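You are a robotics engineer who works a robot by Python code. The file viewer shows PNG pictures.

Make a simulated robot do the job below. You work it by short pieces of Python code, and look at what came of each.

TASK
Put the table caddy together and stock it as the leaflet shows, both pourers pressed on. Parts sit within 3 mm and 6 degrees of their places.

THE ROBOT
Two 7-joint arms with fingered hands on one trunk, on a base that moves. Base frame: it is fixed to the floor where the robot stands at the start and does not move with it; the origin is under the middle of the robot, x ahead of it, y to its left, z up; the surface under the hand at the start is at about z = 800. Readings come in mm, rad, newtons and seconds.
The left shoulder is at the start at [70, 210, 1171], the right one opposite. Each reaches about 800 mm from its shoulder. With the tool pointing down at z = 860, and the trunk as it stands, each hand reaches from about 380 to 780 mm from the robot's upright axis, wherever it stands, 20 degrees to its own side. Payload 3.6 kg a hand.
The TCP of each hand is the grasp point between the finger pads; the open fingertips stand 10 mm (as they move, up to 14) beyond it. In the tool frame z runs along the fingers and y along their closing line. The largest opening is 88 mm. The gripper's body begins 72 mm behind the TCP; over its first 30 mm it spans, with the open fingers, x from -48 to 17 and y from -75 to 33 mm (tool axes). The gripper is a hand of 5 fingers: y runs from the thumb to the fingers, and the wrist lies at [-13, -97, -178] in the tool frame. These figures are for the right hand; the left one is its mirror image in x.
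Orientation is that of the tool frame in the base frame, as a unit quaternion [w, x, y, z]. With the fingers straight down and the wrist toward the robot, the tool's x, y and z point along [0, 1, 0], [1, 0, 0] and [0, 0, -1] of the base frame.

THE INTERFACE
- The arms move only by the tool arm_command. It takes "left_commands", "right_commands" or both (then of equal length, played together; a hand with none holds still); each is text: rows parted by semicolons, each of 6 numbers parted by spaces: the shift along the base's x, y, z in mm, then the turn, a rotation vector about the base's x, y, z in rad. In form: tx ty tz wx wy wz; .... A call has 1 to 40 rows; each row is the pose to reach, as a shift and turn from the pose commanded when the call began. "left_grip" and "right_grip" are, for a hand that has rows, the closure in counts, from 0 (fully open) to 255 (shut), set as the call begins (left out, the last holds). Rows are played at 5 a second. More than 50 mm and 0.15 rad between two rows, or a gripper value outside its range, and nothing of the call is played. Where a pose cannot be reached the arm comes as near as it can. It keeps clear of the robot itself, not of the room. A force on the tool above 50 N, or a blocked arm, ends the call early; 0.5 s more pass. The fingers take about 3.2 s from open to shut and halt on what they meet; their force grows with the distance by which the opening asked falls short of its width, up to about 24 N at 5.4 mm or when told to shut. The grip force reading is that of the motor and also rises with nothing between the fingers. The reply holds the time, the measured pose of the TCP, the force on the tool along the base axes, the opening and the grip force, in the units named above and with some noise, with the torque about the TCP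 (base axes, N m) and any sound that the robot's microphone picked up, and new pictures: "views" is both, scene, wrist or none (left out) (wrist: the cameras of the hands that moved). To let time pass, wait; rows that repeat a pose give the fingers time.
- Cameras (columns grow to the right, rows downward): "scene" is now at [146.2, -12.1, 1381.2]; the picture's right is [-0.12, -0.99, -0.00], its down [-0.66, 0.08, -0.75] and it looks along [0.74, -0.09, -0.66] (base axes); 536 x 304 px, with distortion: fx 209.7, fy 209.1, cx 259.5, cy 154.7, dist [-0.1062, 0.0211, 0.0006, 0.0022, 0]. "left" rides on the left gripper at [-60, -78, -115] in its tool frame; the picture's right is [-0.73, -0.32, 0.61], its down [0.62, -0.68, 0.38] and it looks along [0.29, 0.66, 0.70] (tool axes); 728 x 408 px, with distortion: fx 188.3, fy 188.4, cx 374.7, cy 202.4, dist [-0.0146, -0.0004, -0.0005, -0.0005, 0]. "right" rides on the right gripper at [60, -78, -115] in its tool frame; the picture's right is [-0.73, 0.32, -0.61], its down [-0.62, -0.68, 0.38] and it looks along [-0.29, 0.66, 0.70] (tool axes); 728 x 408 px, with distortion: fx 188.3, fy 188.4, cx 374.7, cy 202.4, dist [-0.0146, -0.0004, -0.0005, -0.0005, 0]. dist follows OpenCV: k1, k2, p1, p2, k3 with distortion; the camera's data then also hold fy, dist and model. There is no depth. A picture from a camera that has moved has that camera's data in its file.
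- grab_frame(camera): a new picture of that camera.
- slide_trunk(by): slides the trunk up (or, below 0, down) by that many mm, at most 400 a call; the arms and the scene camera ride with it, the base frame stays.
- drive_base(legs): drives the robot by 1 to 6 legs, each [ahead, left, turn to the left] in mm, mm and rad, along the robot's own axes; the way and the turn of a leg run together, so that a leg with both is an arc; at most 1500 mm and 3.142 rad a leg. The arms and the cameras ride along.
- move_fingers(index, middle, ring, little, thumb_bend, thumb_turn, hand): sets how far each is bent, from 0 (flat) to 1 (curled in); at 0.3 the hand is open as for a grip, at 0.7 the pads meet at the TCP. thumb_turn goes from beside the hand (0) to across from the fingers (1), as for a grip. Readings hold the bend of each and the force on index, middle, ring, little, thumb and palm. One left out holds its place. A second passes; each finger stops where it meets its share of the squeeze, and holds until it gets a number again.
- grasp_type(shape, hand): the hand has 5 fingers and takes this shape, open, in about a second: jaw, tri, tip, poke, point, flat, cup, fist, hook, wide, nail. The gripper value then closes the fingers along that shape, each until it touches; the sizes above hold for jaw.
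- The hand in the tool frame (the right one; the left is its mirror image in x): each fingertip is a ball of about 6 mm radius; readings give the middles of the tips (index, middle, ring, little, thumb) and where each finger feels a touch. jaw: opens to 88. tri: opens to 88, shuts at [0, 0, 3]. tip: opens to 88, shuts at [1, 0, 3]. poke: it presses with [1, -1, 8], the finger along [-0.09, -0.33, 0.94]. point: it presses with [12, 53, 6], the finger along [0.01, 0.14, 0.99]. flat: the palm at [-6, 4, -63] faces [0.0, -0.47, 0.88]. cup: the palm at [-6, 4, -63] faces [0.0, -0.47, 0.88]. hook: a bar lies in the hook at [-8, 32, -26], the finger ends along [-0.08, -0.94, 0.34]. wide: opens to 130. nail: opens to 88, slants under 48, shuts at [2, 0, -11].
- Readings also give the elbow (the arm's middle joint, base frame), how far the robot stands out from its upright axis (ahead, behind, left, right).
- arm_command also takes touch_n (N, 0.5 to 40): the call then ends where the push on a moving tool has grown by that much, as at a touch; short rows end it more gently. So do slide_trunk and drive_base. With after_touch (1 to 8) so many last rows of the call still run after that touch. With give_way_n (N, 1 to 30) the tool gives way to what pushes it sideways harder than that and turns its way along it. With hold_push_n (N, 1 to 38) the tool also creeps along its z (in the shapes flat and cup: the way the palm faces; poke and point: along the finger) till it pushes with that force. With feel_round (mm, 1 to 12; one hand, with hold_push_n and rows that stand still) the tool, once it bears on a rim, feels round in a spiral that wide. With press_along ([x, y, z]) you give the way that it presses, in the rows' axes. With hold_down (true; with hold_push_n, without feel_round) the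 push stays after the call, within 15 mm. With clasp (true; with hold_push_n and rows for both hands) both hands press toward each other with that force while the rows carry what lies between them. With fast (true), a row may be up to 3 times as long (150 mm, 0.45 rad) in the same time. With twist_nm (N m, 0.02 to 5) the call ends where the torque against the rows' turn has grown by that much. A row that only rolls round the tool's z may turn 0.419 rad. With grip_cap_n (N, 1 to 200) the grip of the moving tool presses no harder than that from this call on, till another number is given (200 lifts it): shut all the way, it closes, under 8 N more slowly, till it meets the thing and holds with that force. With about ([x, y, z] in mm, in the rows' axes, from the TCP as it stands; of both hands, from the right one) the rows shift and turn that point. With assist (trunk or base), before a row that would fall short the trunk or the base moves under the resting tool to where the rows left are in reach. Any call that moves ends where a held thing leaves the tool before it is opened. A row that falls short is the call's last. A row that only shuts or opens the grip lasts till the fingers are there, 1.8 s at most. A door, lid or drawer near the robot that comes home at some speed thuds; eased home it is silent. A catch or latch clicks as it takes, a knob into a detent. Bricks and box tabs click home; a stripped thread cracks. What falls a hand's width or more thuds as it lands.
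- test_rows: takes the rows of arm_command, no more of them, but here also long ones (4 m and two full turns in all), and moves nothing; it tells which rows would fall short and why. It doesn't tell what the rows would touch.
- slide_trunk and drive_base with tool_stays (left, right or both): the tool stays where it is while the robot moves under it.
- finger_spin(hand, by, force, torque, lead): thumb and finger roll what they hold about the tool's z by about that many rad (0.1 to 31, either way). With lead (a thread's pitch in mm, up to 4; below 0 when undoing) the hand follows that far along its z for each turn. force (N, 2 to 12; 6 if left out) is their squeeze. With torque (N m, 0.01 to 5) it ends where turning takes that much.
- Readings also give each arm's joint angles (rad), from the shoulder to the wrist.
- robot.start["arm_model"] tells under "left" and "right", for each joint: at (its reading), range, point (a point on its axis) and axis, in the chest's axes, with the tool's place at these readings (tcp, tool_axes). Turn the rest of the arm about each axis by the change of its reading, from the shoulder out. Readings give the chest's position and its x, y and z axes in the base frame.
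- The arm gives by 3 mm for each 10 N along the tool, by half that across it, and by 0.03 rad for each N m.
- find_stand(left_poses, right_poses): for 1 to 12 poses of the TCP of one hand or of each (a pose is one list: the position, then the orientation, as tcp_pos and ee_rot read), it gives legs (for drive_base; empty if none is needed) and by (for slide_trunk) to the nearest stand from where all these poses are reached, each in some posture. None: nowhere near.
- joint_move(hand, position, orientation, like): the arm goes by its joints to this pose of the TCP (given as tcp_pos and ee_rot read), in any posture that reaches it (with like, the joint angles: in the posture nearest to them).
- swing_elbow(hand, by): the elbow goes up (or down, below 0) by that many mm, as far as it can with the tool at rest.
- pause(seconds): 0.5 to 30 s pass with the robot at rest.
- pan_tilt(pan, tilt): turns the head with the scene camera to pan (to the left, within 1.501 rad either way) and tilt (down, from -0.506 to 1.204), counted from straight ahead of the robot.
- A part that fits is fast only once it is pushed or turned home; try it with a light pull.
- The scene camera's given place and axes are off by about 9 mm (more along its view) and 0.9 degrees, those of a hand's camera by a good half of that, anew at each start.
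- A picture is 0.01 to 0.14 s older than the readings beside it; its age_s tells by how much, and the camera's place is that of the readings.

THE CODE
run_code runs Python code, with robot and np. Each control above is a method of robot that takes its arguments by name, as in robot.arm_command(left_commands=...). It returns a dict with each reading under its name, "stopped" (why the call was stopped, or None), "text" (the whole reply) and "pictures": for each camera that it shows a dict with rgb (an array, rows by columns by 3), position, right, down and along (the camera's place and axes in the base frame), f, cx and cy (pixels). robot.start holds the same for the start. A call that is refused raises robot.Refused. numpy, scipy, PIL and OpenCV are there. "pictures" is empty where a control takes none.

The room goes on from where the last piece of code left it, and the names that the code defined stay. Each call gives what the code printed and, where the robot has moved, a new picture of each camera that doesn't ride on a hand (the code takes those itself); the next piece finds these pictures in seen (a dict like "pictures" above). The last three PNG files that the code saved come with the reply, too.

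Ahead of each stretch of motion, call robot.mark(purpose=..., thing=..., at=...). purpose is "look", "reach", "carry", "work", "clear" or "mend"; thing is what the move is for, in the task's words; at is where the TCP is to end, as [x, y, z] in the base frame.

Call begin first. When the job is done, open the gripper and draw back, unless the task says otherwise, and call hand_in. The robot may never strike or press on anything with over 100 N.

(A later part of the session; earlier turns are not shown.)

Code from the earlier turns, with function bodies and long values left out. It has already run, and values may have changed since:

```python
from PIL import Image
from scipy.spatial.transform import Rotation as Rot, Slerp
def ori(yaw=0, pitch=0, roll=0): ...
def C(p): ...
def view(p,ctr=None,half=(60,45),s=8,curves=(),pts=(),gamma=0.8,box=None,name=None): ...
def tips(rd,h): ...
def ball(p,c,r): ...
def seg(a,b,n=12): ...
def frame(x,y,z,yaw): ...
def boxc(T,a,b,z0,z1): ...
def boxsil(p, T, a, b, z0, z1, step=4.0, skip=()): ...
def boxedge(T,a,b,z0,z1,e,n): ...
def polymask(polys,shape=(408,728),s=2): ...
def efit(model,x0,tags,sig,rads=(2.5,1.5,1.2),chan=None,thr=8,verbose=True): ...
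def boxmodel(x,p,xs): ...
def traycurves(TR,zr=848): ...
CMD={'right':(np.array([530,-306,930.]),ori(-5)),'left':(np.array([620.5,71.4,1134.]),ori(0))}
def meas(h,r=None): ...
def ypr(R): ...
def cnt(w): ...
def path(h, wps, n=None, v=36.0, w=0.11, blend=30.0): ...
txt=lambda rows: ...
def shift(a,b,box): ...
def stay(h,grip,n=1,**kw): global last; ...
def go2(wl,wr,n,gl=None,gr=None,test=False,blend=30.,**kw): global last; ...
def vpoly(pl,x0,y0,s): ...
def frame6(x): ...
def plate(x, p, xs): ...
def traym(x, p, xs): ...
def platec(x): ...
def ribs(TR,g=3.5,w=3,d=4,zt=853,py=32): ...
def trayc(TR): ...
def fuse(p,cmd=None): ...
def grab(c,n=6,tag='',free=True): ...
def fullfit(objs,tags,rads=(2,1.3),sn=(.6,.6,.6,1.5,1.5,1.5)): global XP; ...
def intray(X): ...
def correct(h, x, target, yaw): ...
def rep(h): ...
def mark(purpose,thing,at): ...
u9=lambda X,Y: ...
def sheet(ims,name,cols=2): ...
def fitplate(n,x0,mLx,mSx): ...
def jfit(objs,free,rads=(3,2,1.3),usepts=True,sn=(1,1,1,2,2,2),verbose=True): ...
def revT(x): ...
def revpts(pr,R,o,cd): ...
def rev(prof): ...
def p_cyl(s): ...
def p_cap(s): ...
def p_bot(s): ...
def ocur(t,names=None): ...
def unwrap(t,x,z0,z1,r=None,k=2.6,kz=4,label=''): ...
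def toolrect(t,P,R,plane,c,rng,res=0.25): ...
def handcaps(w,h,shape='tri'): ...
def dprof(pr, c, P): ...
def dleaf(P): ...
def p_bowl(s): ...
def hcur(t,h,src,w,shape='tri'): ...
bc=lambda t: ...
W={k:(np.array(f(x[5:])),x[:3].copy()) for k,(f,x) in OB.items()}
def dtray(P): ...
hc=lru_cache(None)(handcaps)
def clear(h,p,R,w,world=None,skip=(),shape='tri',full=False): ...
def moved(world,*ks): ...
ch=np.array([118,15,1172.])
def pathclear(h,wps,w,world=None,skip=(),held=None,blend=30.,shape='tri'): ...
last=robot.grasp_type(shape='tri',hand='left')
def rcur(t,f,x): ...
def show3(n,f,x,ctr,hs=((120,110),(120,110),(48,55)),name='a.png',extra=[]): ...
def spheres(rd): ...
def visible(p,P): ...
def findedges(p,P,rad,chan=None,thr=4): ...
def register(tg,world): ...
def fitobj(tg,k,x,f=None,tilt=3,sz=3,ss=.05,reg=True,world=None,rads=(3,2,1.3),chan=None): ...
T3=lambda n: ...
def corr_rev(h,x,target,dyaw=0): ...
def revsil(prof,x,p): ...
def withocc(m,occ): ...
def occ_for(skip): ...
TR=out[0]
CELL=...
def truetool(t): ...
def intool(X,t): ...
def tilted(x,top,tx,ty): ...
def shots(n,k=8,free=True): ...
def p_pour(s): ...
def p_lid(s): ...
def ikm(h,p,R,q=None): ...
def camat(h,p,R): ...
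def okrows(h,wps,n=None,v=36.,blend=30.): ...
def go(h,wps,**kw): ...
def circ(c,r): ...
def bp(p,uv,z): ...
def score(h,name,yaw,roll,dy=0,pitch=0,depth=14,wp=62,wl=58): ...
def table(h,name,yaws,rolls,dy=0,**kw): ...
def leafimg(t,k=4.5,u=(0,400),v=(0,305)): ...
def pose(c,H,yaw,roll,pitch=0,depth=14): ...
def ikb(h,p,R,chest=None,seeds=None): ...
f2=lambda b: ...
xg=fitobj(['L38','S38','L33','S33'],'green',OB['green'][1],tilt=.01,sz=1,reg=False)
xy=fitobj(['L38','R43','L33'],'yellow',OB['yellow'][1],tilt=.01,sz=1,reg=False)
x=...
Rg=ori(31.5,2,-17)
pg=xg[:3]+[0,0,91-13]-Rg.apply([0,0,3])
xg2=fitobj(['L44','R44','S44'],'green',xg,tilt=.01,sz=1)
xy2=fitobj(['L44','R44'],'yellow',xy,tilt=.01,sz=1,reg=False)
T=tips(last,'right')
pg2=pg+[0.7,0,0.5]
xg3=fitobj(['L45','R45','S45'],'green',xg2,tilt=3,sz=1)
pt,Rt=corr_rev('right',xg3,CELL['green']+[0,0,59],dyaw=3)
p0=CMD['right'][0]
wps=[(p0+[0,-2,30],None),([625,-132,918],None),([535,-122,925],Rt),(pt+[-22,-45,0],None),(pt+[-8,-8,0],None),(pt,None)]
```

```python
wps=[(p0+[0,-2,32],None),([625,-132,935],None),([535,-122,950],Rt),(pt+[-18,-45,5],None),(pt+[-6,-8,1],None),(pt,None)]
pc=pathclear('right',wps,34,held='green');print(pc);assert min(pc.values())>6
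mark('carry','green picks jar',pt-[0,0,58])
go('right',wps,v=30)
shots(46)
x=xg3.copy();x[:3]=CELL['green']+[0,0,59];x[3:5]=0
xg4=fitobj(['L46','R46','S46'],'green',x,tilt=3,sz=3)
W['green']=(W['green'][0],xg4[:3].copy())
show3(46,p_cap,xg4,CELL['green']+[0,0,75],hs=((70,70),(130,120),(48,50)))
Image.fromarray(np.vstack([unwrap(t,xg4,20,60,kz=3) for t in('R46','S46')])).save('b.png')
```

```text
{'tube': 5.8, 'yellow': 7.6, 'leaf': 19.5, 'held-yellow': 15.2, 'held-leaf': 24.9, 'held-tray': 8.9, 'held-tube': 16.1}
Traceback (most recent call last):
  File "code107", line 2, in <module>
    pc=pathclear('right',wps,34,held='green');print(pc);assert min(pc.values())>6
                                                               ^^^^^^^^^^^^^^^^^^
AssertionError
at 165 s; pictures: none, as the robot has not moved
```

```python
def who(h,p,R,w,k,world=None):
    S=hc(w,h,'tri');P=np.array(p)+R.apply(S[:,:3]);d=dprof(*(world or W)[k],P)-S[:,3];i=d.argmin();return round(d[i],1),S[i].round(0)
rows,_=path('right',wps,20)
for r in rows: print((p0+r[:3]).round(0),who('right',p0+r[:3],Rot.from_rotvec(r[3:])*CMD['right'][1],34,'tube'))
for w in(34,46,52,56):print(w,who('right',pt-[0,0,58],Rt,w,'tube'),who('right',pt-[0,0,28],Rt,w,'tube'))
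```

```text
[ 698. -135.  887.] (np.float64(23.4), array([  63.,  -85., -123.,   19.]))
[ 698. -136.  896.] (np.float64(23.8), array([  63.,  -85., -123.,   19.]))
[ 696. -136.  909.] (np.float64(24.8), array([  63.,  -85., -123.,   19.]))
[ 687. -136.  919.] (np.float64(29.4), array([  63.,  -85., -123.,   19.]))
[ 670. -135.  923.] (np.float64(38.8), array([  63.,  -85., -123.,   19.]))
[ 653. -134.  928.] (np.float64(44.4), array([  4.,  -8., -79.,  14.]))
[ 637. -133.  932.] (np.float64(37.5), array([  5.,   7., -70.,  13.]))
[ 620. -131.  935.] (np.float64(30.4), array([  5.,  15., -65.,  12.]))
[ 603. -130.  939.] (np.float64(24.7), array([  9.,  24., -57.,   8.]))
[ 586. -128.  942.] (np.float64(23.3), array([  9.,  24., -57.,   8.]))
[ 569. -126.  944.] (np.float64(24.5), array([  9.,  34., -26.,   8.]))
[ 552. -124.  947.] (np.float64(28.8), array([  9.,  34., -26.,   8.]))
[ 539. -117.  949.] (np.float64(31.5), array([  9.,  34., -26.,   8.]))
[ 530. -105.  950.] (np.float64(30.5), array([  9.,  34., -26.,   8.]))
[526. -88. 950.] (np.float64(25.3), array([ -9.,  34., -26.,   8.]))
[525. -72. 949.] (np.float64(18.6), array([ -9.,  34., -26.,   8.]))
[529. -55. 948.] (np.float64(12.5), array([ -9.,  34., -26.,   8.]))
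[534. -42. 946.] (np.float64(9.8), array([-7., 31., -6.,  6.]))
[538. -35. 945.] (np.float64(7.6), array([-39.,  17., -62.,   8.]))
[540. -32. 945.] (np.float64(5.8), array([-39.,  17., -62.,   8.]))
34 (np.float64(6.1), array([-39.,  17., -62.,   8.])) (np.float64(6.1), array([-39.,  17., -62.,   8.]))
46 (np.float64(5.5), array([-7., 36., -6.,  6.])) (np.float64(5.5), array([-7., 36., -6.,  6.]))
52 (np.float64(4.8), array([-7., 32.,  3.,  6.])) (np.float64(4.8), array([-7., 32.,  3.,  6.]))
56 (np.float64(4.0), array([-7., 34.,  3.,  6.])) (np.float64(4.0), array([-7., 34.,  3.,  6.]))
at 165 s; pictures: none, as the robot has not moved
```

```python
wps[-1]=(pt+[-1.5,0,0],None)
mark('carry','green picks jar',pt-[0,0,58])
go('right',wps,v=30)
shots(46)
x=xg3.copy();x[:3]=CELL['green']+[-1.5,0,59];x[3:5]=0
xg4=fitobj(['L46','R46','S46'],'green',x,tilt=3,sz=3)
W['green']=(W['green'][0],xg4[:3].copy())
show3(46,p_cap,xg4,CELL['green']+[0,0,95],hs=((80,70),(130,120),(48,50)))
Image.fromarray(np.vstack([unwrap(t,xg4,20,60,kz=3) for t in('R46','S46')])).save('b.png')
```

```text
right stopped: None t 168.2 pos [537.9 -32.8 946.3] ypr [ 34.66   2.16 -17.73] | cmd [538.5  -32.27 945.1 ] [ 34.54   2.29 -18.  ]
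    {'wrist_force': [1.0, 0.3, -0.6], 'torque': [0.02, 0.0, 0.0], 'grip_width': 36.4, 'finger_force': 15.8, 'finger forces': [7.7, 8.8, 0.1, 0.1, 16.2, 0.0], 'fingertips': [[8.1, 21.8, 2.9], [-7.2, 21.6, 3.3], [-22.1, -3.4, -54.7], [-31.5, -4.7, -58.8], [-0.6, -31.0, 2.5]], 'touch': [[7.6, 19.7, 2.9], [-6.5, 17.2, 3.1], None, None, [1.2, -26.6, 3.1]], 'joint angles': [1.854, 0.508, -2.063, 2.356, 0.709, -1.262, 1.393], 'elbow': [459.0, -323.4, 1235.0]}
    {'chest position': [118.8, 15.6, 1172.5]}
{'L46': [-1.3, 0.7, -1.9, -0.5, 0.1, -0.0], 'R46': [-0.7, -0.8, -1.0, 3.1, 2.2, -0.6], 'S46': [-0.1, -0.3, -0.3, 0.0, -0.3, 0.5]}
[535.22 -33.2  864.43  -1.22  -0.88  23.16  91.04  22.95  19.21]
{} {(0, 'L46'): (46, 0.22), (0, 'R46'): (66, 0.25)}
off cell [-2.49  0.68 59.63]
at 168 s; pictures: scene, a.png, b.png
```

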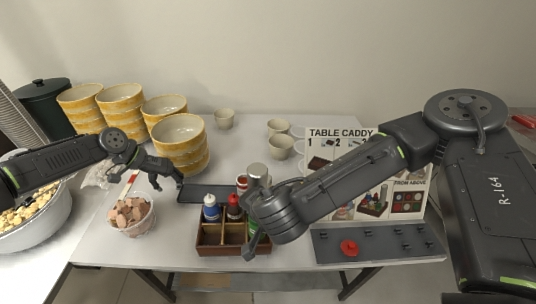

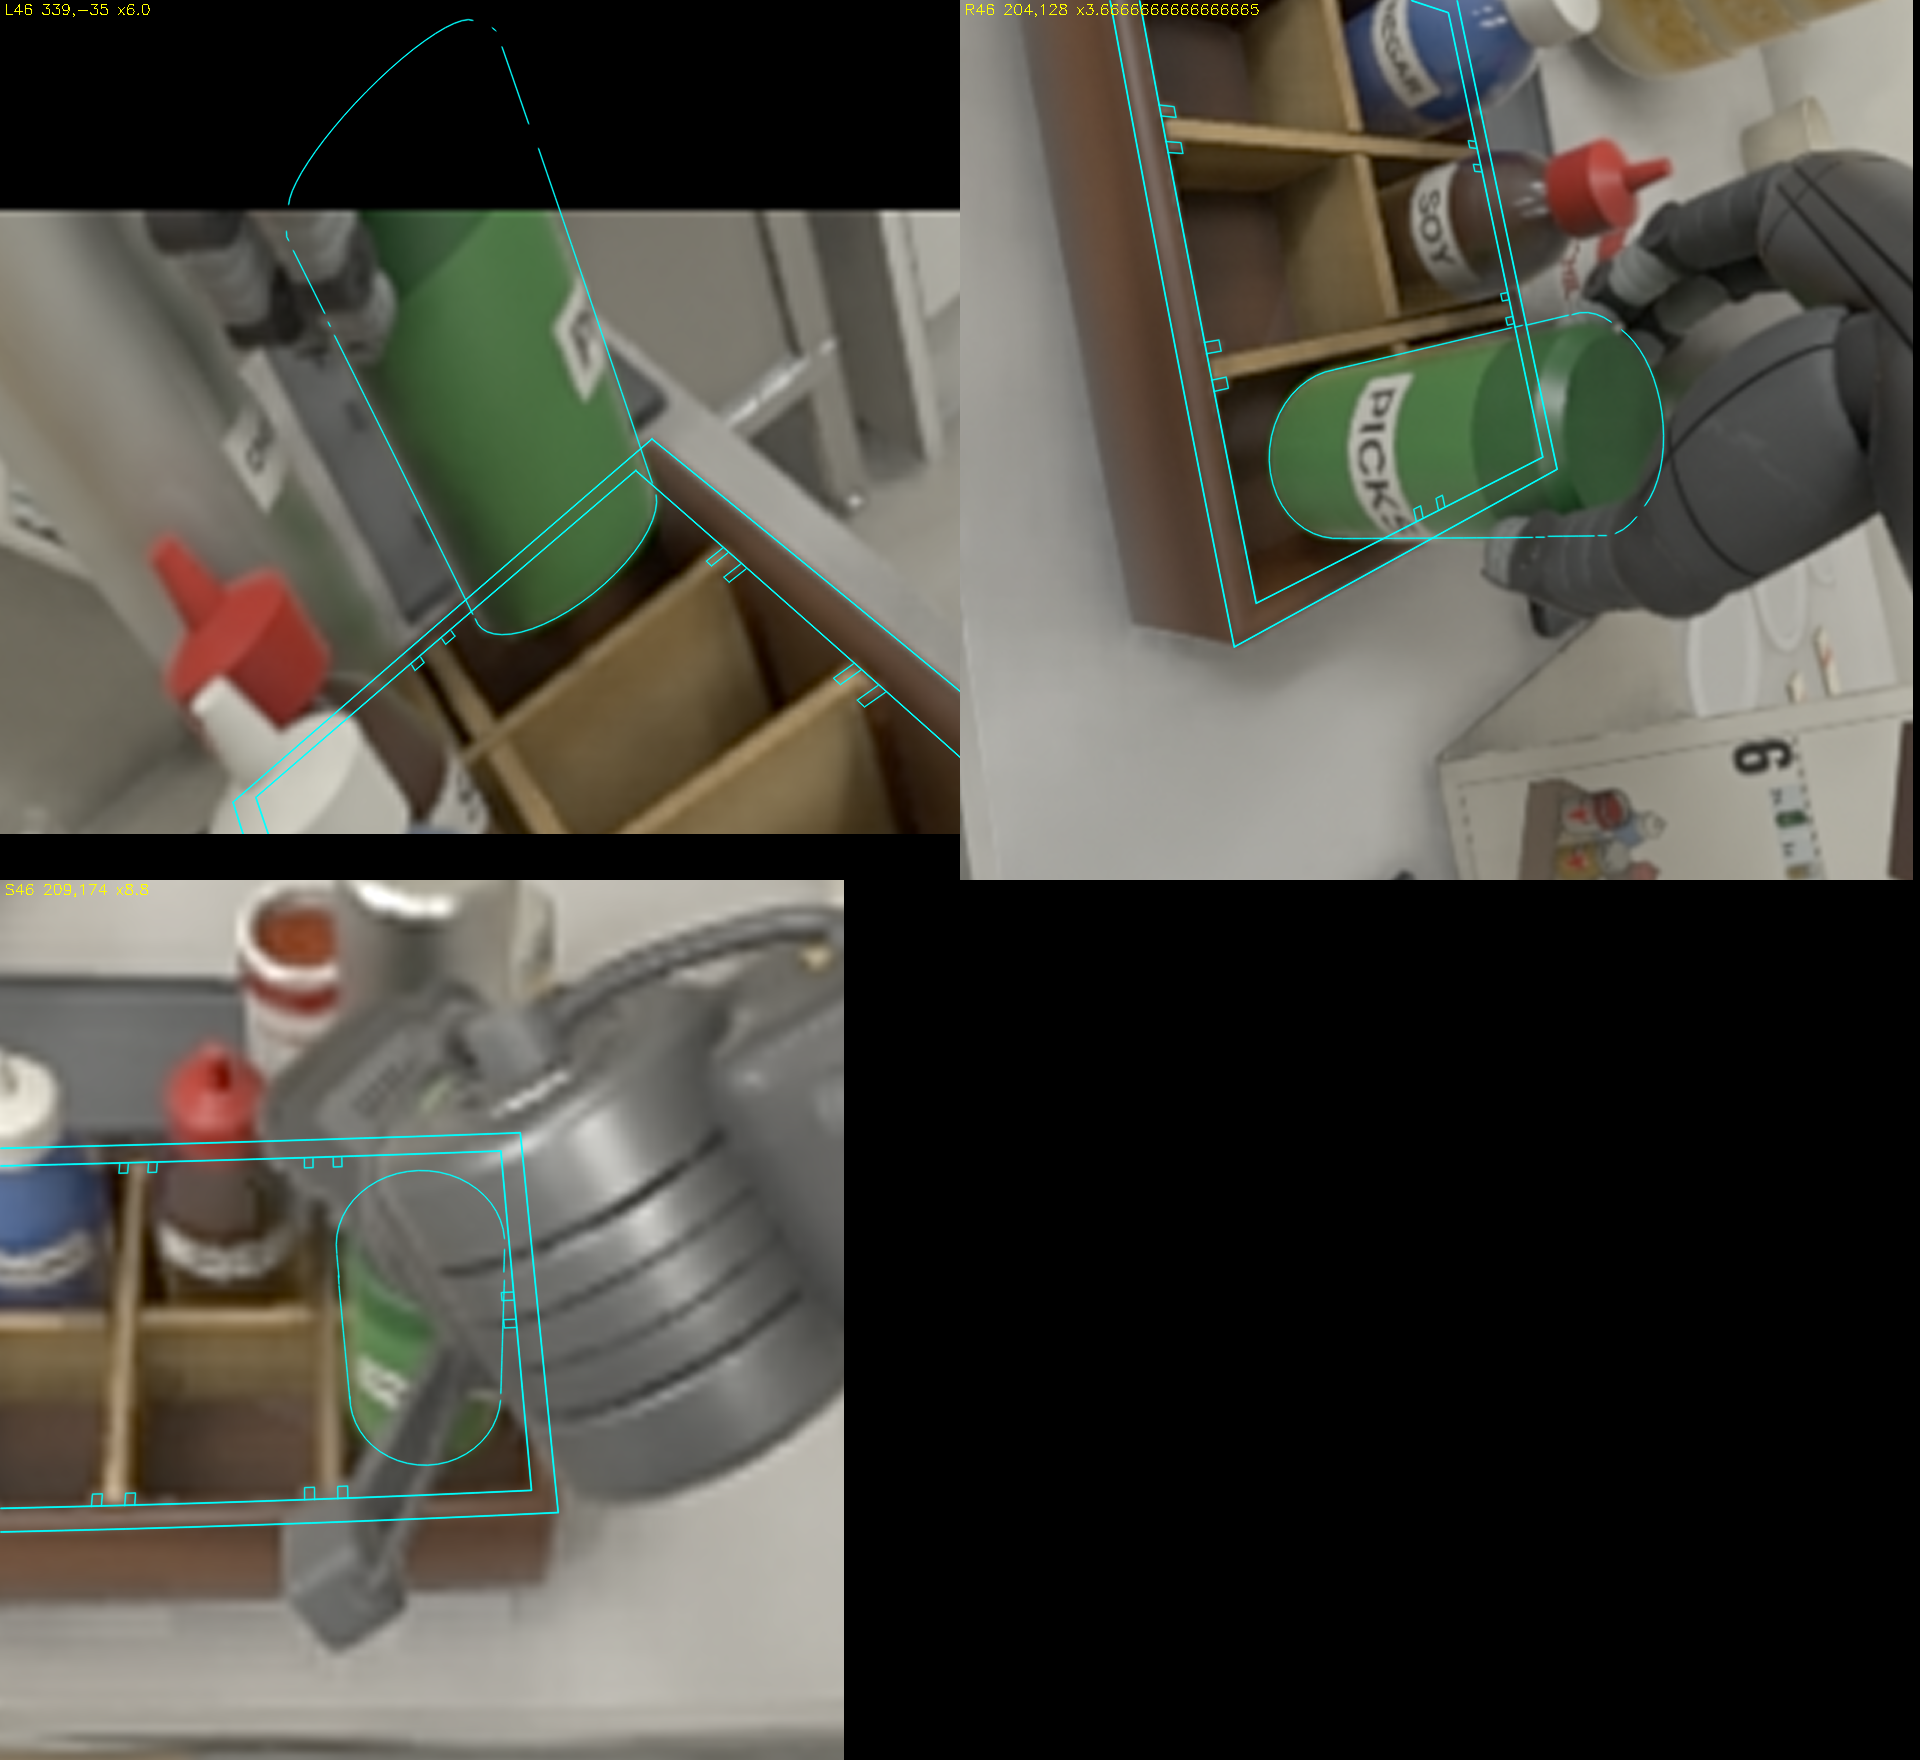

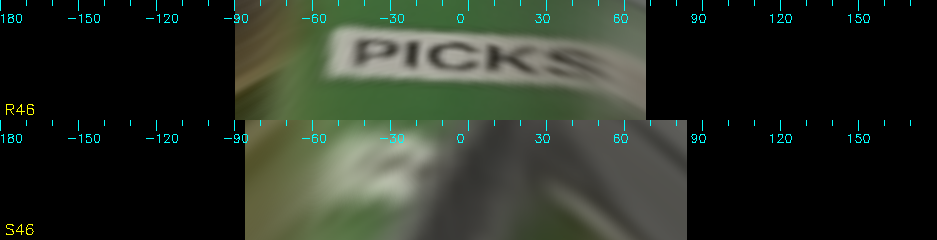

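```python
xq=xg4.copy();xq[3:5]*=.8
p1,R1=corr_rev('right',xq,CELL['green']+[-.3,0,52],dyaw=-2.5);p2,_=corr_rev('right',xq,CELL['green']+[-.3,0,-1.5],dyaw=-2.5)
print(p1,p2,ypr(R1),clear('right',p2,R1,34,skip=('green',),full=True),who('right',p2,R1,54,'tube'))
go('right',[(p1,R1),(p2,None)],n=12,blend=4,touch_n=3)
shots(47,free=False)
x=xg4.copy();x[:3]=CELL['green']+[0,0,1];x[3:5]=0
xg5=fitobj(['L47','R47'],'green',x,tilt=2,sz=2)
W['green']=(W['green'][0],xg5[:3].copy())
show3(47,p_cap,xg5,CELL['green']+[0,0,65],hs=((80,70),(130,120),(48,50)))
Image.fromarray(np.vstack([unwrap(t,xg5,20,60,kz=3) for t in('R47',)])).save('b.png')
```

```text
[541.61 -34.67 937.43] [541.61 -34.67 883.93] [ 31.99   2.27 -16.79] {'tube': 3.7, 'brown': 25.6, 'tray': 19.4} (np.float64(0.2), array([-7., 40., -7.,  6.]))
right stopped: stopped in row 12 (right hand): the force on the tool changed by as much as was asked; the commanded pose now lies on the row's line, as far along as the tool got t 171.9 pos [542.6 -35.6 889.4] ypr [ 32.36   2.07 -16.86] | cmd [541.61 -34.67 889.39] [ 31.99   2.27 -16.79]
    {'wrist_force': [-0.1, -0.4, -0.5], 'torque': [0.01, -0.01, 0.02], 'grip_width': 35.4, 'finger_force': 16.1, 'finger forces': [7.6, 9.1, 0.1, 0.0, 16.7, 0.0], 'fingertips': [[8.1, 21.8, 2.9], [-7.4, 20.5, 3.6], [-22.1, -3.4, -54.7], [-31.5, -4.7, -58.8], [1.3, -30.2, 2.2]], 'touch': [[7.0, 20.0, 3.0], [-7.2, 17.2, 3.2], None, None, [1.7, -27.4, 2.1]], 'joint angles': [1.696, 0.482, -2.136, 2.279, 0.529, -1.267, 1.471], 'elbow': [469.7, -314.5, 1198.0]}
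    {'chest position': [120.5, 15.1, 1174.7]}
{'L47': [-1.3, 0.8, -2.4, 1.2, 0.7, 1.4], 'R47': [-1.3, -1.4, -1.2, 3.5, 1.2, 0.5]}
[536.82 -35.74 808.26   0.57   1.18  23.17  91.04  22.95  19.21]
{} {(0, 'L47'): (24, 0.28), (0, 'R47'): (29, 0.17)}
off cell [-0.74 -1.76  3.46]
at 172 s; pictures: scene, a.png, b.png
```

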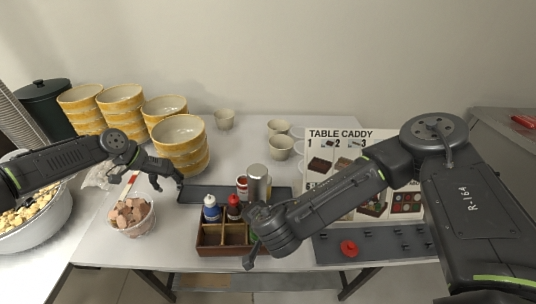

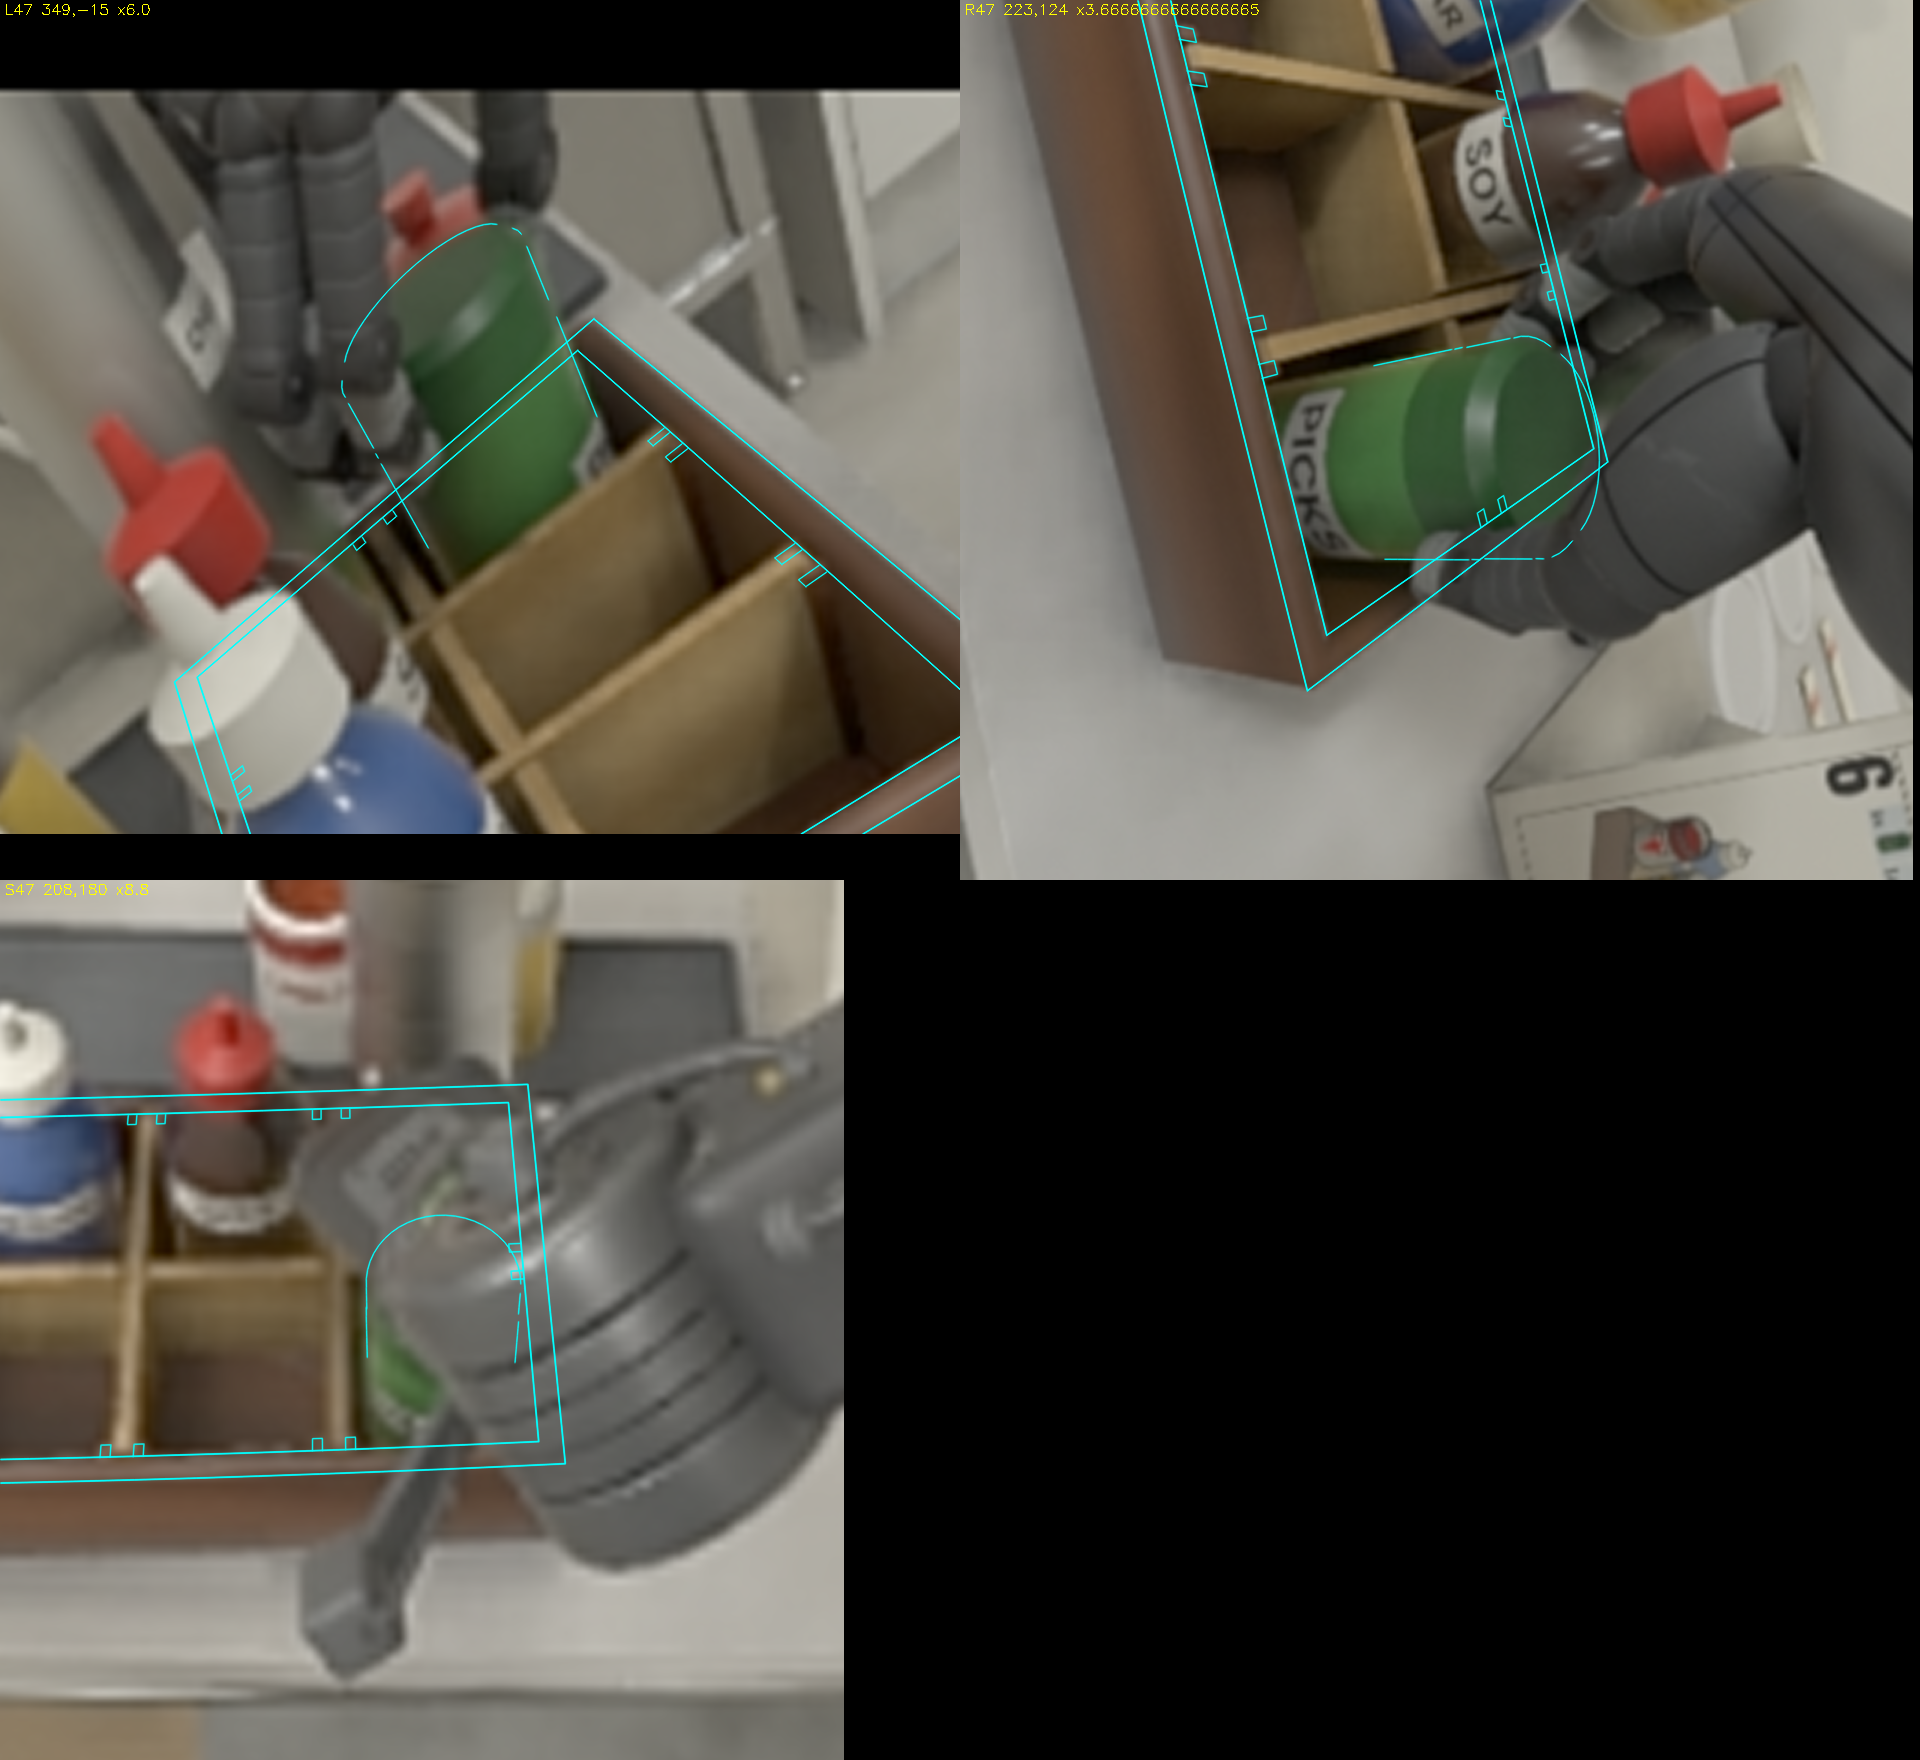

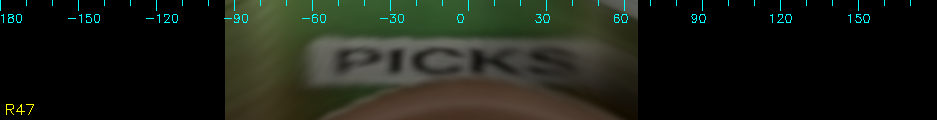

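```python
for t,x in(('R45',xg3),('R46',xg4),('R47',xg5)):
    R_,o=revT(x);print(t,intool(o,t),intool(o+R_[:,2]*80,t),truetool(t)[0],C(t)['position'])
print(shift('R46','R47',(340,215,385,270)))
x=xg5.copy();x[3:5]=0;x[:2]+=[1,0]
xg6=fitobj(['L47','R47'],'green',x,tilt=.01,sz=2,reg=False)
sheet([view(C(t),box=(290,195,420,295),s=7,curves=cv,gamma=.7) for t,cv in(('R46',rcur('R46',p_cap,xg4)),('R47',rcur('R47',p_cap,xg6)),('R45',rcur('R45',p_cap,xg3)))]+[view(C('L47'),box=(385,10,470,80),s=10,curves=rcur('L47',p_cap,xg6),gamma=.7)],'a.png')
```

```text
R45 [23.64 -6.38 77.58] [-0.8  -2.94  1.49] [ 697.32 -133.89  884.44] [577.93 -97.18 975.33]
R46 [24.61 -6.1  78.  ] [ 2.08 -2.81  1.31] [537.14 -31.23 946.4 ] [ 414.79    0.45 1035.23]
R47 [23.97 -7.24 77.54] [-0.56 -3.12  1.51] [540.53 -34.06 889.65] [420.58   0.95 980.48]
[-0.06  1.04]
[538.11 -36.37 808.22   0.     0.    23.2   91.04  22.94  19.21]
{} {(0, 'L47'): (24, 0.27), (0, 'R47'): (30, 0.19)}
off cell [ 0.58 -2.31  3.42]
at 172 s; pictures: a.png
```

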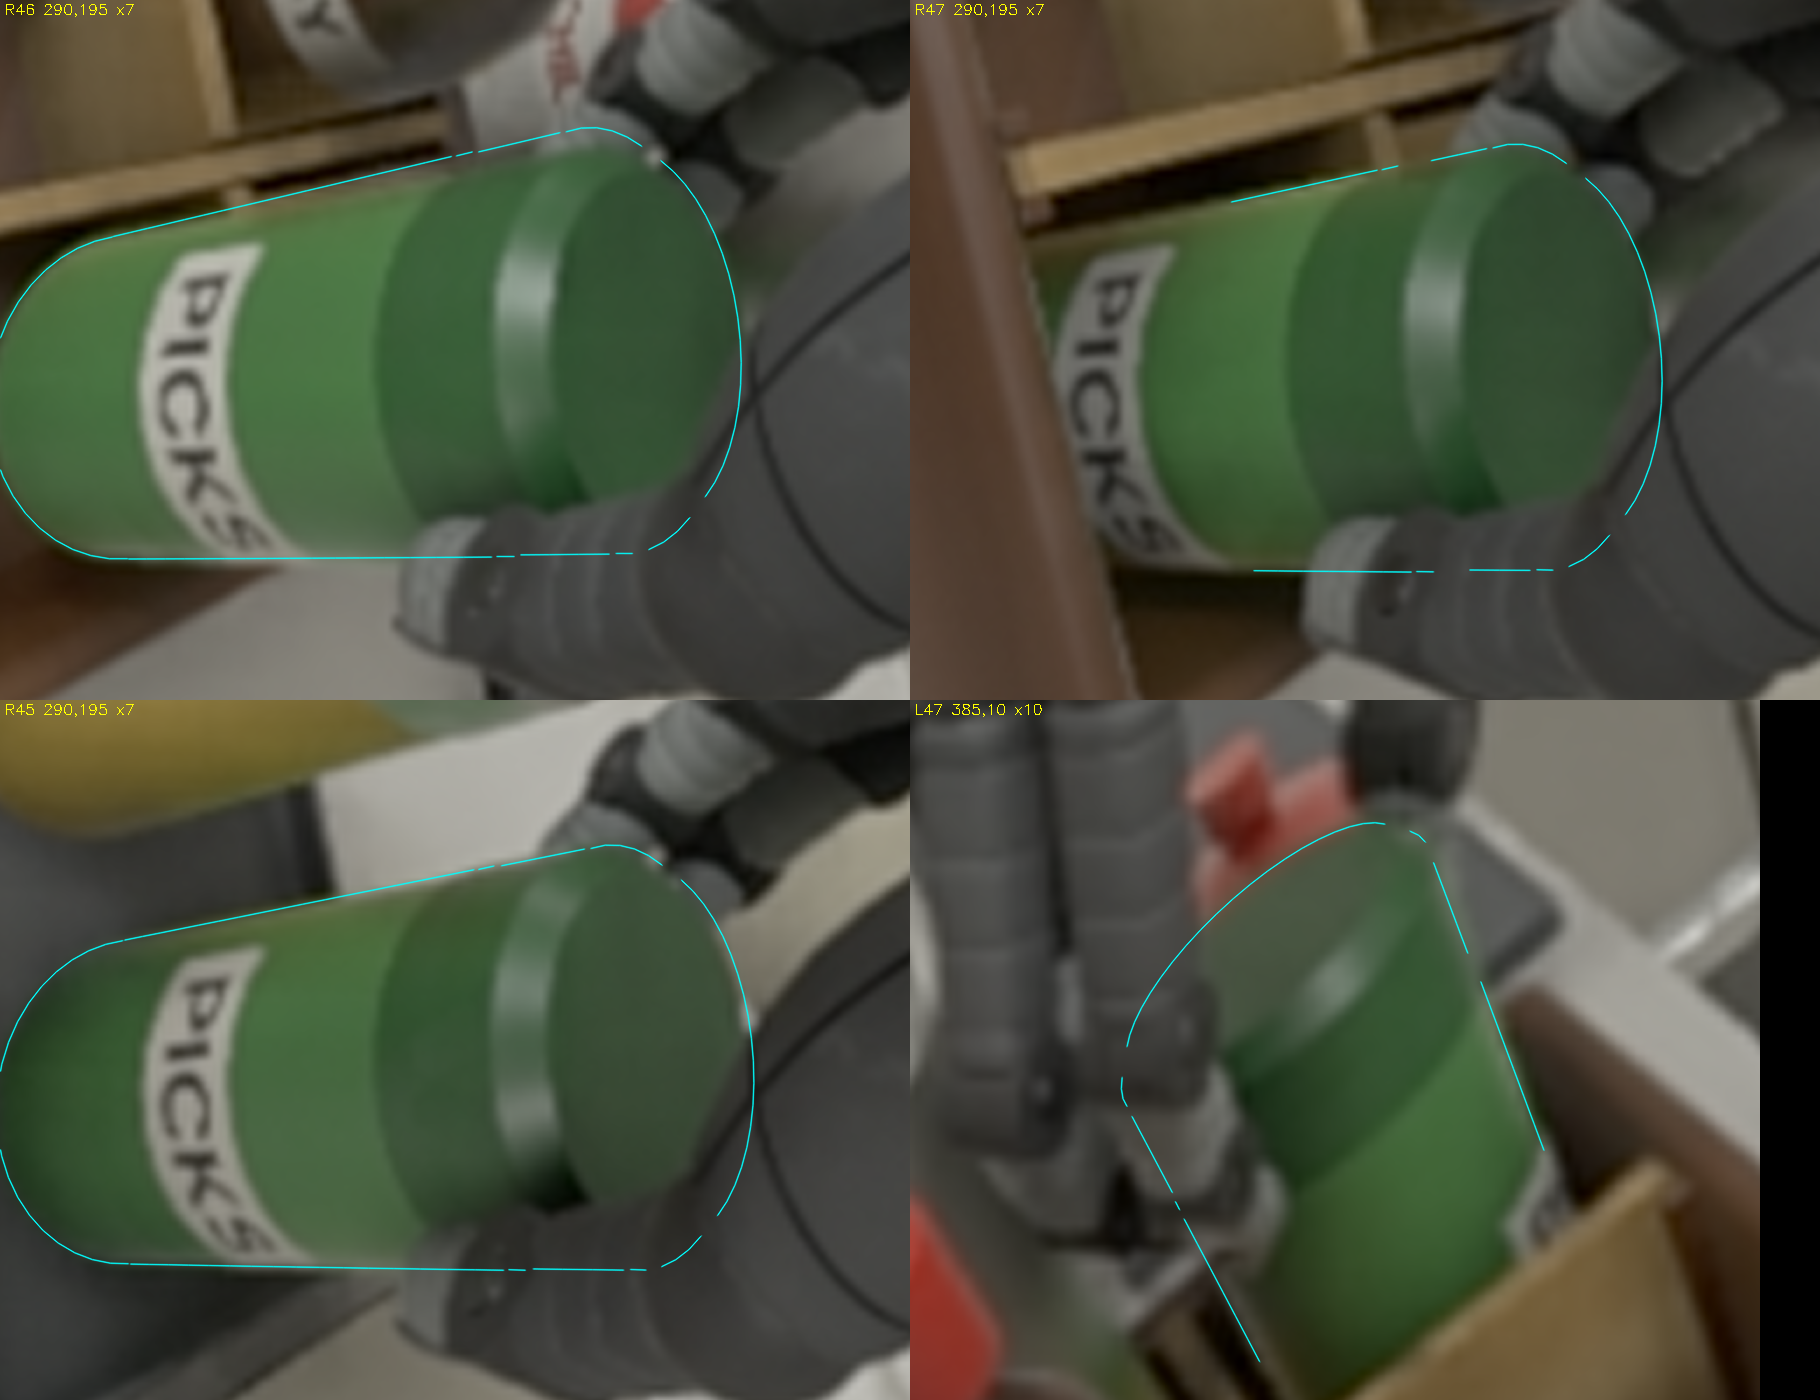

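```python
xq=xg6.copy();xq[:3]=[537.8,-36.1,808.2]
p1,R1=corr_rev('right',xq,np.r_[CELL['green'][:2]+[-.3,0],807.0],dyaw=2.5);p0=CMD['right'][0]
print(p1,who('right',p1,R1,34,'tube'),who('right',p1,R1,48,'tube'),last['right_bend'])
mark('carry','green picks jar',p1)
go('right',[(p1+[0,0,2.4],R1),(p1,None)],n=4,blend=.5)
mark('clear','green picks jar',p1)
last=robot.move_fingers(index=.49,middle=.49,thumb_bend=.41,hand='right');rep('right')
shots(48)
x=xg6.copy();x[:3]=CELL['green']+[0,0,2]
xg7=fitobj(['L48','R48'],'green',x,tilt=.01,sz=2)
W['green']=(W['green'][0],xg7[:3].copy())
sheet([view(C('R48'),box=(270,175,440,305),s=5.5,curves=rcur('R48',p_cap,xg7)+trayc(TR),gamma=.7),view(C('L48'),box=(385,10,470,80),s=10,curves=rcur('L48',p_cap,xg7),gamma=.7)],'a.png')
Image.fromarray(np.vstack([unwrap(t,xg7,20,60,kz=3) for t in('R48',)])).save('b.png')
```

```text
[541.11 -32.43 888.19] (np.float64(4.2), array([-39.,  17., -62.,   8.])) (np.float64(4.1), array([-7., 37., -6.,  6.])) [0.55, 0.56, 1.0, 1.0, 0.55, 1.0]
right stopped: None t 173.1 pos [540.9 -32.3 888.5] ypr [ 34.62   1.94 -16.78] | cmd [541.11 -32.43 888.19] [ 34.49   2.27 -16.79]
    {'wrist_force': [-0.1, 1.0, 1.6], 'torque': [0.0, -0.01, -0.03], 'grip_width': 35.4, 'finger_force': 15.7, 'finger forces': [7.3, 9.4, 0.1, 0.1, 16.7, 0.0], 'fingertips': [[8.1, 21.8, 2.9], [-7.4, 20.5, 3.6], [-22.1, -3.4, -54.7], [-31.5, -4.7, -58.8], [0.2, -31.2, 1.4]], 'touch': [[7.0, 19.4, 2.9], [-6.5, 18.1, 3.7], None, None, [-0.3, -27.0, 1.5]], 'joint angles': [1.696, 0.483, -2.14, 2.279, 0.518, -1.241, 1.445], 'elbow': [467.1, -319.0, 1193.6]}
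    {'chest position': [120.2, 15.2, 1174.8]}
right stopped: None t 174.4 pos [539.9 -33.8 888. ] ypr [ 34.62   1.94 -16.78] | cmd [541.11 -32.43 888.19] [ 34.49   2.27 -16.79]
    {'wrist_force': [-0.2, 0.6, -0.7], 'mean force': [-0.01, 0.23, 0.54], 'torque': [0.01, -0.02, 0.01], 'grip_width': 53.0, 'finger_force': 0.1, 'finger forces': [0.0, 0.1, 0.0, 0.0, 0.0, 0.0], 'fingertips': [[4.5, 29.4, 2.8], [-9.3, 29.3, 2.7], [-22.1, -3.4, -54.7], [-31.5, -4.7, -58.8], [-3.9, -38.3, 2.1]], 'joint angles': [1.695, 0.485, -2.142, 2.279, 0.517, -1.239, 1.445], 'elbow': [467.8, -318.8, 1195.7]}
    {'chest position': [120.4, 15.2, 1174.8]}
{'L48': [-1.3, 0.9, -2.0, 0.3, -0.3, 0.2], 'R48': [-0.9, -0.6, -0.9, 2.3, 2.0, 0.1]}
[537.96 -35.15 808.06   0.     0.    23.21  91.04  22.94  19.21]
{} {(0, 'L48'): (26, 0.22), (0, 'R48'): (27, 0.13)}
off cell [ 0.36 -1.1   3.26]
at 174 s; pictures: scene, a.png, b.png
```

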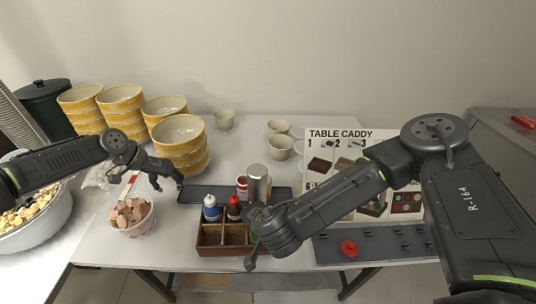

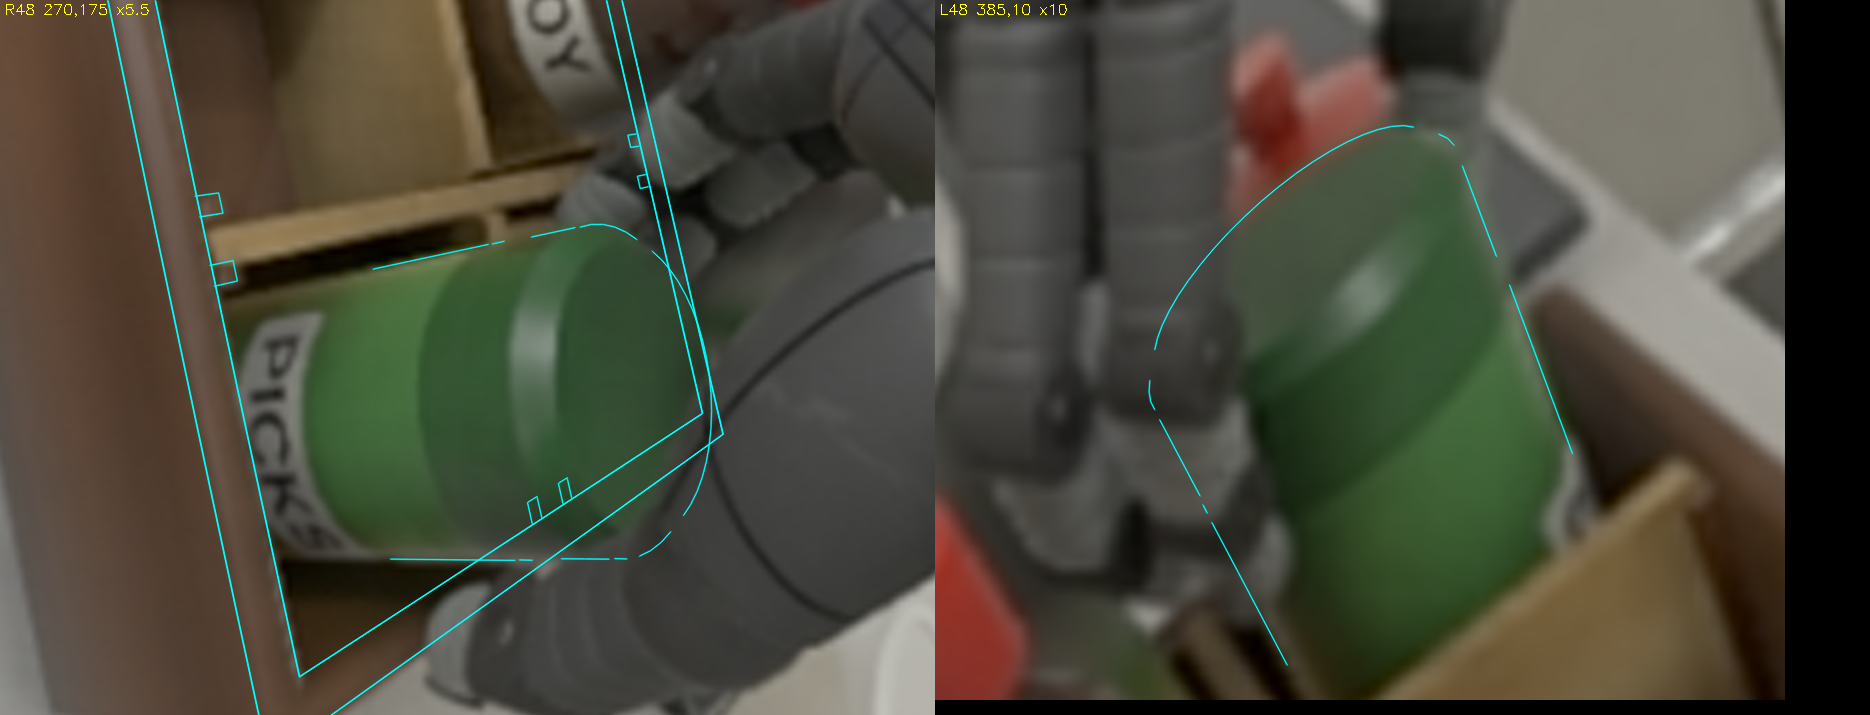

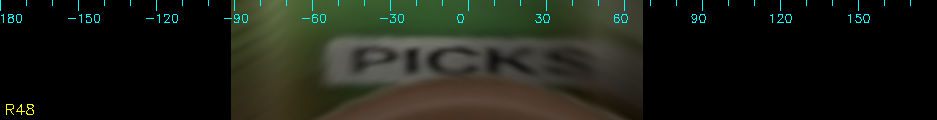

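```python
for d in([0,0,0],[0,0,-60],[40,0,0],[60,0,0],[40,-40,0],[60,-40,0],[80,-40,0],[60,-40,-60]):
    c=ch+d
    print(d,' '.join(f2(ikb('left',*pose(W['yellow'][1],91,y,r),chest=c)) for r in(10,18) for y in(-125,-137,-150)),' place',' '.join(f2(ikb('left',*pose(CELL['yellow']+[0,0,dz],91,43,r),chest=c)) for r in(10,18) for dz in(0,100)),' chilli',' '.join(f2(ikb('left',*pose(W['chilli'][1],80,-144,r),chest=c)) for r in(12,22)))
def yplan(yaw,roll,turn,d=np.zeros(3)):
    a,R1=pose(W['yellow'][1],91,yaw,roll);b,R2=pose(CELL['yellow']+[0,0,3],91,yaw+turn,roll)
    o=lambda y:ori(y,0,roll)
    return [([705,60,935],o(-110)),(a+[0,0,42],R1),(a,R1),(a+[0,0,100],R1),([690,10,1030],o(-110)),([610,75,1050],o(-65)),([530,60,1030],o(-10)),(b+[-8,3,115],o(yaw+turn-10)),(b+[0,0,60],R2),(b,R2)]
def longtest(h,wps,n=40):
    p0,R0=CMD[h];rows=[]
    P=[p0]+[np.array(w[0],float) for w in wps];Rs=[R0]
    for w in wps: Rs.append(w[1] if w[1] is not None else Rs[-1])
    k=n//len(wps)
    for i in range(len(wps)):
        for j in range(1,k+1):
            t=j/k;R=Rot.from_rotvec(t*(Rs[i+1]*Rs[i].inv()).as_rotvec())*Rs[i];rows.append(np.r_[P[i]+t*(P[i+1]-P[i])-p0,(R*R0.inv()).as_rotvec()])
    return k,robot.test_rows(**{h+'_commands':txt(np.array(rows))})['text'].split('\n')[0]
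for yaw,roll in((-135,20),(-135,17),(-125,12),(-115,10)):
    print(yaw,roll,longtest('left',yplan(yaw,roll,45-yaw)))
```

```text
[0, 0, 0]   6.0/0.05  22.7/0.00  42.2/0.00   0.0/0.30   5.2/0.02  25.5/0.00  place   0.0/0.15   0.0/0.19   0.0/0.08   0.0/0.10  chilli  22.0/0.00   2.1/0.00
[0, 0, -60]   0.1/0.03  18.6/0.00  41.2/0.00   0.0/0.30   0.1/0.02  22.7/0.00  place   0.0/0.17   0.0/0.18   0.0/0.10   0.0/0.09  chilli  20.5/0.00   0.0/0.00
[40, 0, 0]   0.0/0.30   0.0/0.11  14.1/0.00   0.0/0.40   0.0/0.30   0.0/0.04  place   0.0/0.15   0.0/0.18   0.0/0.10   0.0/0.11  chilli   0.0/0.05   0.0/0.25
[60, 0, 0]   0.0/0.31   0.0/0.23   0.5/0.00   0.0/0.43   0.0/0.30   0.0/0.17  place   0.0/0.13   0.0/0.17   0.0/0.08   0.0/0.10  chilli   0.0/0.17   0.0/0.30
[40, -40, 0]   0.0/0.30   0.0/0.17   6.1/0.00   0.0/0.38   0.0/0.30   0.0/0.10  place   0.0/0.17   0.0/0.23   0.0/0.14   0.0/0.18  chilli   0.0/0.08   0.0/0.25
[60, -40, 0]   0.0/0.31   0.0/0.26   0.0/0.04   0.0/0.40   0.0/0.30   0.0/0.20  place   0.0/0.19   0.0/0.26   0.0/0.14   0.0/0.19  chilli   0.0/0.17   0.0/0.30
[80, -40, 0]   0.0/0.33   0.0/0.30   0.0/0.14   0.0/0.41   0.0/0.31   0.0/0.28  place   0.0/0.19   0.0/0.25   0.0/0.15   0.0/0.19  chilli   0.0/0.25   0.0/0.30
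[60, -40, -60]   0.0/0.30   0.0/0.21   0.0/0.00   0.0/0.41   0.0/0.30   0.0/0.15  place   0.0/0.23   0.0/0.26   0.0/0.18   0.0/0.19  chilli   0.0/0.12   0.0/0.28
-135 20 (4, 'left hand would fall short: row 37, 38, 39, 40 (row 37: the arm would meet the other arm; short by 5.0 mm and 0.0 rad; the last pose is in reach with the trunk moved by -50.0 mm; with assist the robot looks for a place from which the rows are in reach)')
-135 17 (4, 'left hand would fall short: row 11, 12, 37, 38, 39, 40 (row 11: joint 6 at its end (1 is at the shoulder); short by 6.0 mm and 0.0 rad; the last pose is in reach with the trunk moved by -100.0 mm; with assist the robot looks for a place from which the rows are in reach)')
-125 12 (4, 'left hand would fall short: row 37, 38, 39, 40 (row 37: the arm would meet the other arm; short by 10.0 mm and 0.0 rad; the last pose is in reach with the trunk moved by -100.0 mm; with assist the robot looks for a place from which the rows are in reach)')
-115 10 (4, 'left hand would fall short: row 37, 38, 39, 40 (row 37: the arm would meet the other arm; short by 11.0 mm and 0.0 rad; the last pose is in reach with the trunk moved by -100.0 mm; with assist the robot looks for a place from which the rows are in reach)')
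at 174 s; pictures: scene
```

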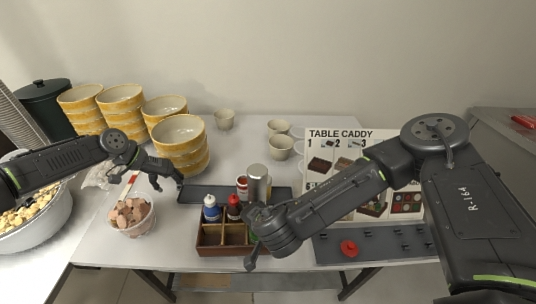

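```python
def grid(z,xs,ys): return [np.c_[x+0*np.linspace(0,1,30),np.linspace(ys[0],ys[-1],30),z+np.zeros(30)] for x in xs]
ims=[view(C('L48'),box=(400,0,728,200),s=3,gamma=.6,curves=grid(0,(400,500,600),(-700,500))),view(C('R48'),box=(0,0,328,408),s=2.2,gamma=.6,curves=grid(0,(400,500,600),(-700,500))),view(C('S48'),box=(60,240,470,304),s=4.5,gamma=.6,curves=grid(0,(400,500,600,700,800),(-700,700)))]
sheet(ims[:2],'a.png');Image.fromarray(ims[2]).save('b.png')
sheet([view(C(t),box=(0,0,728,408),s=1.35,gamma=.6,curves=grid(0,(400,500,600),(-700,700))) for t in('L0','R0','R38','L5')],'c.png')
```

```text
at 174 s; pictures: a.png, b.png, c.png
```

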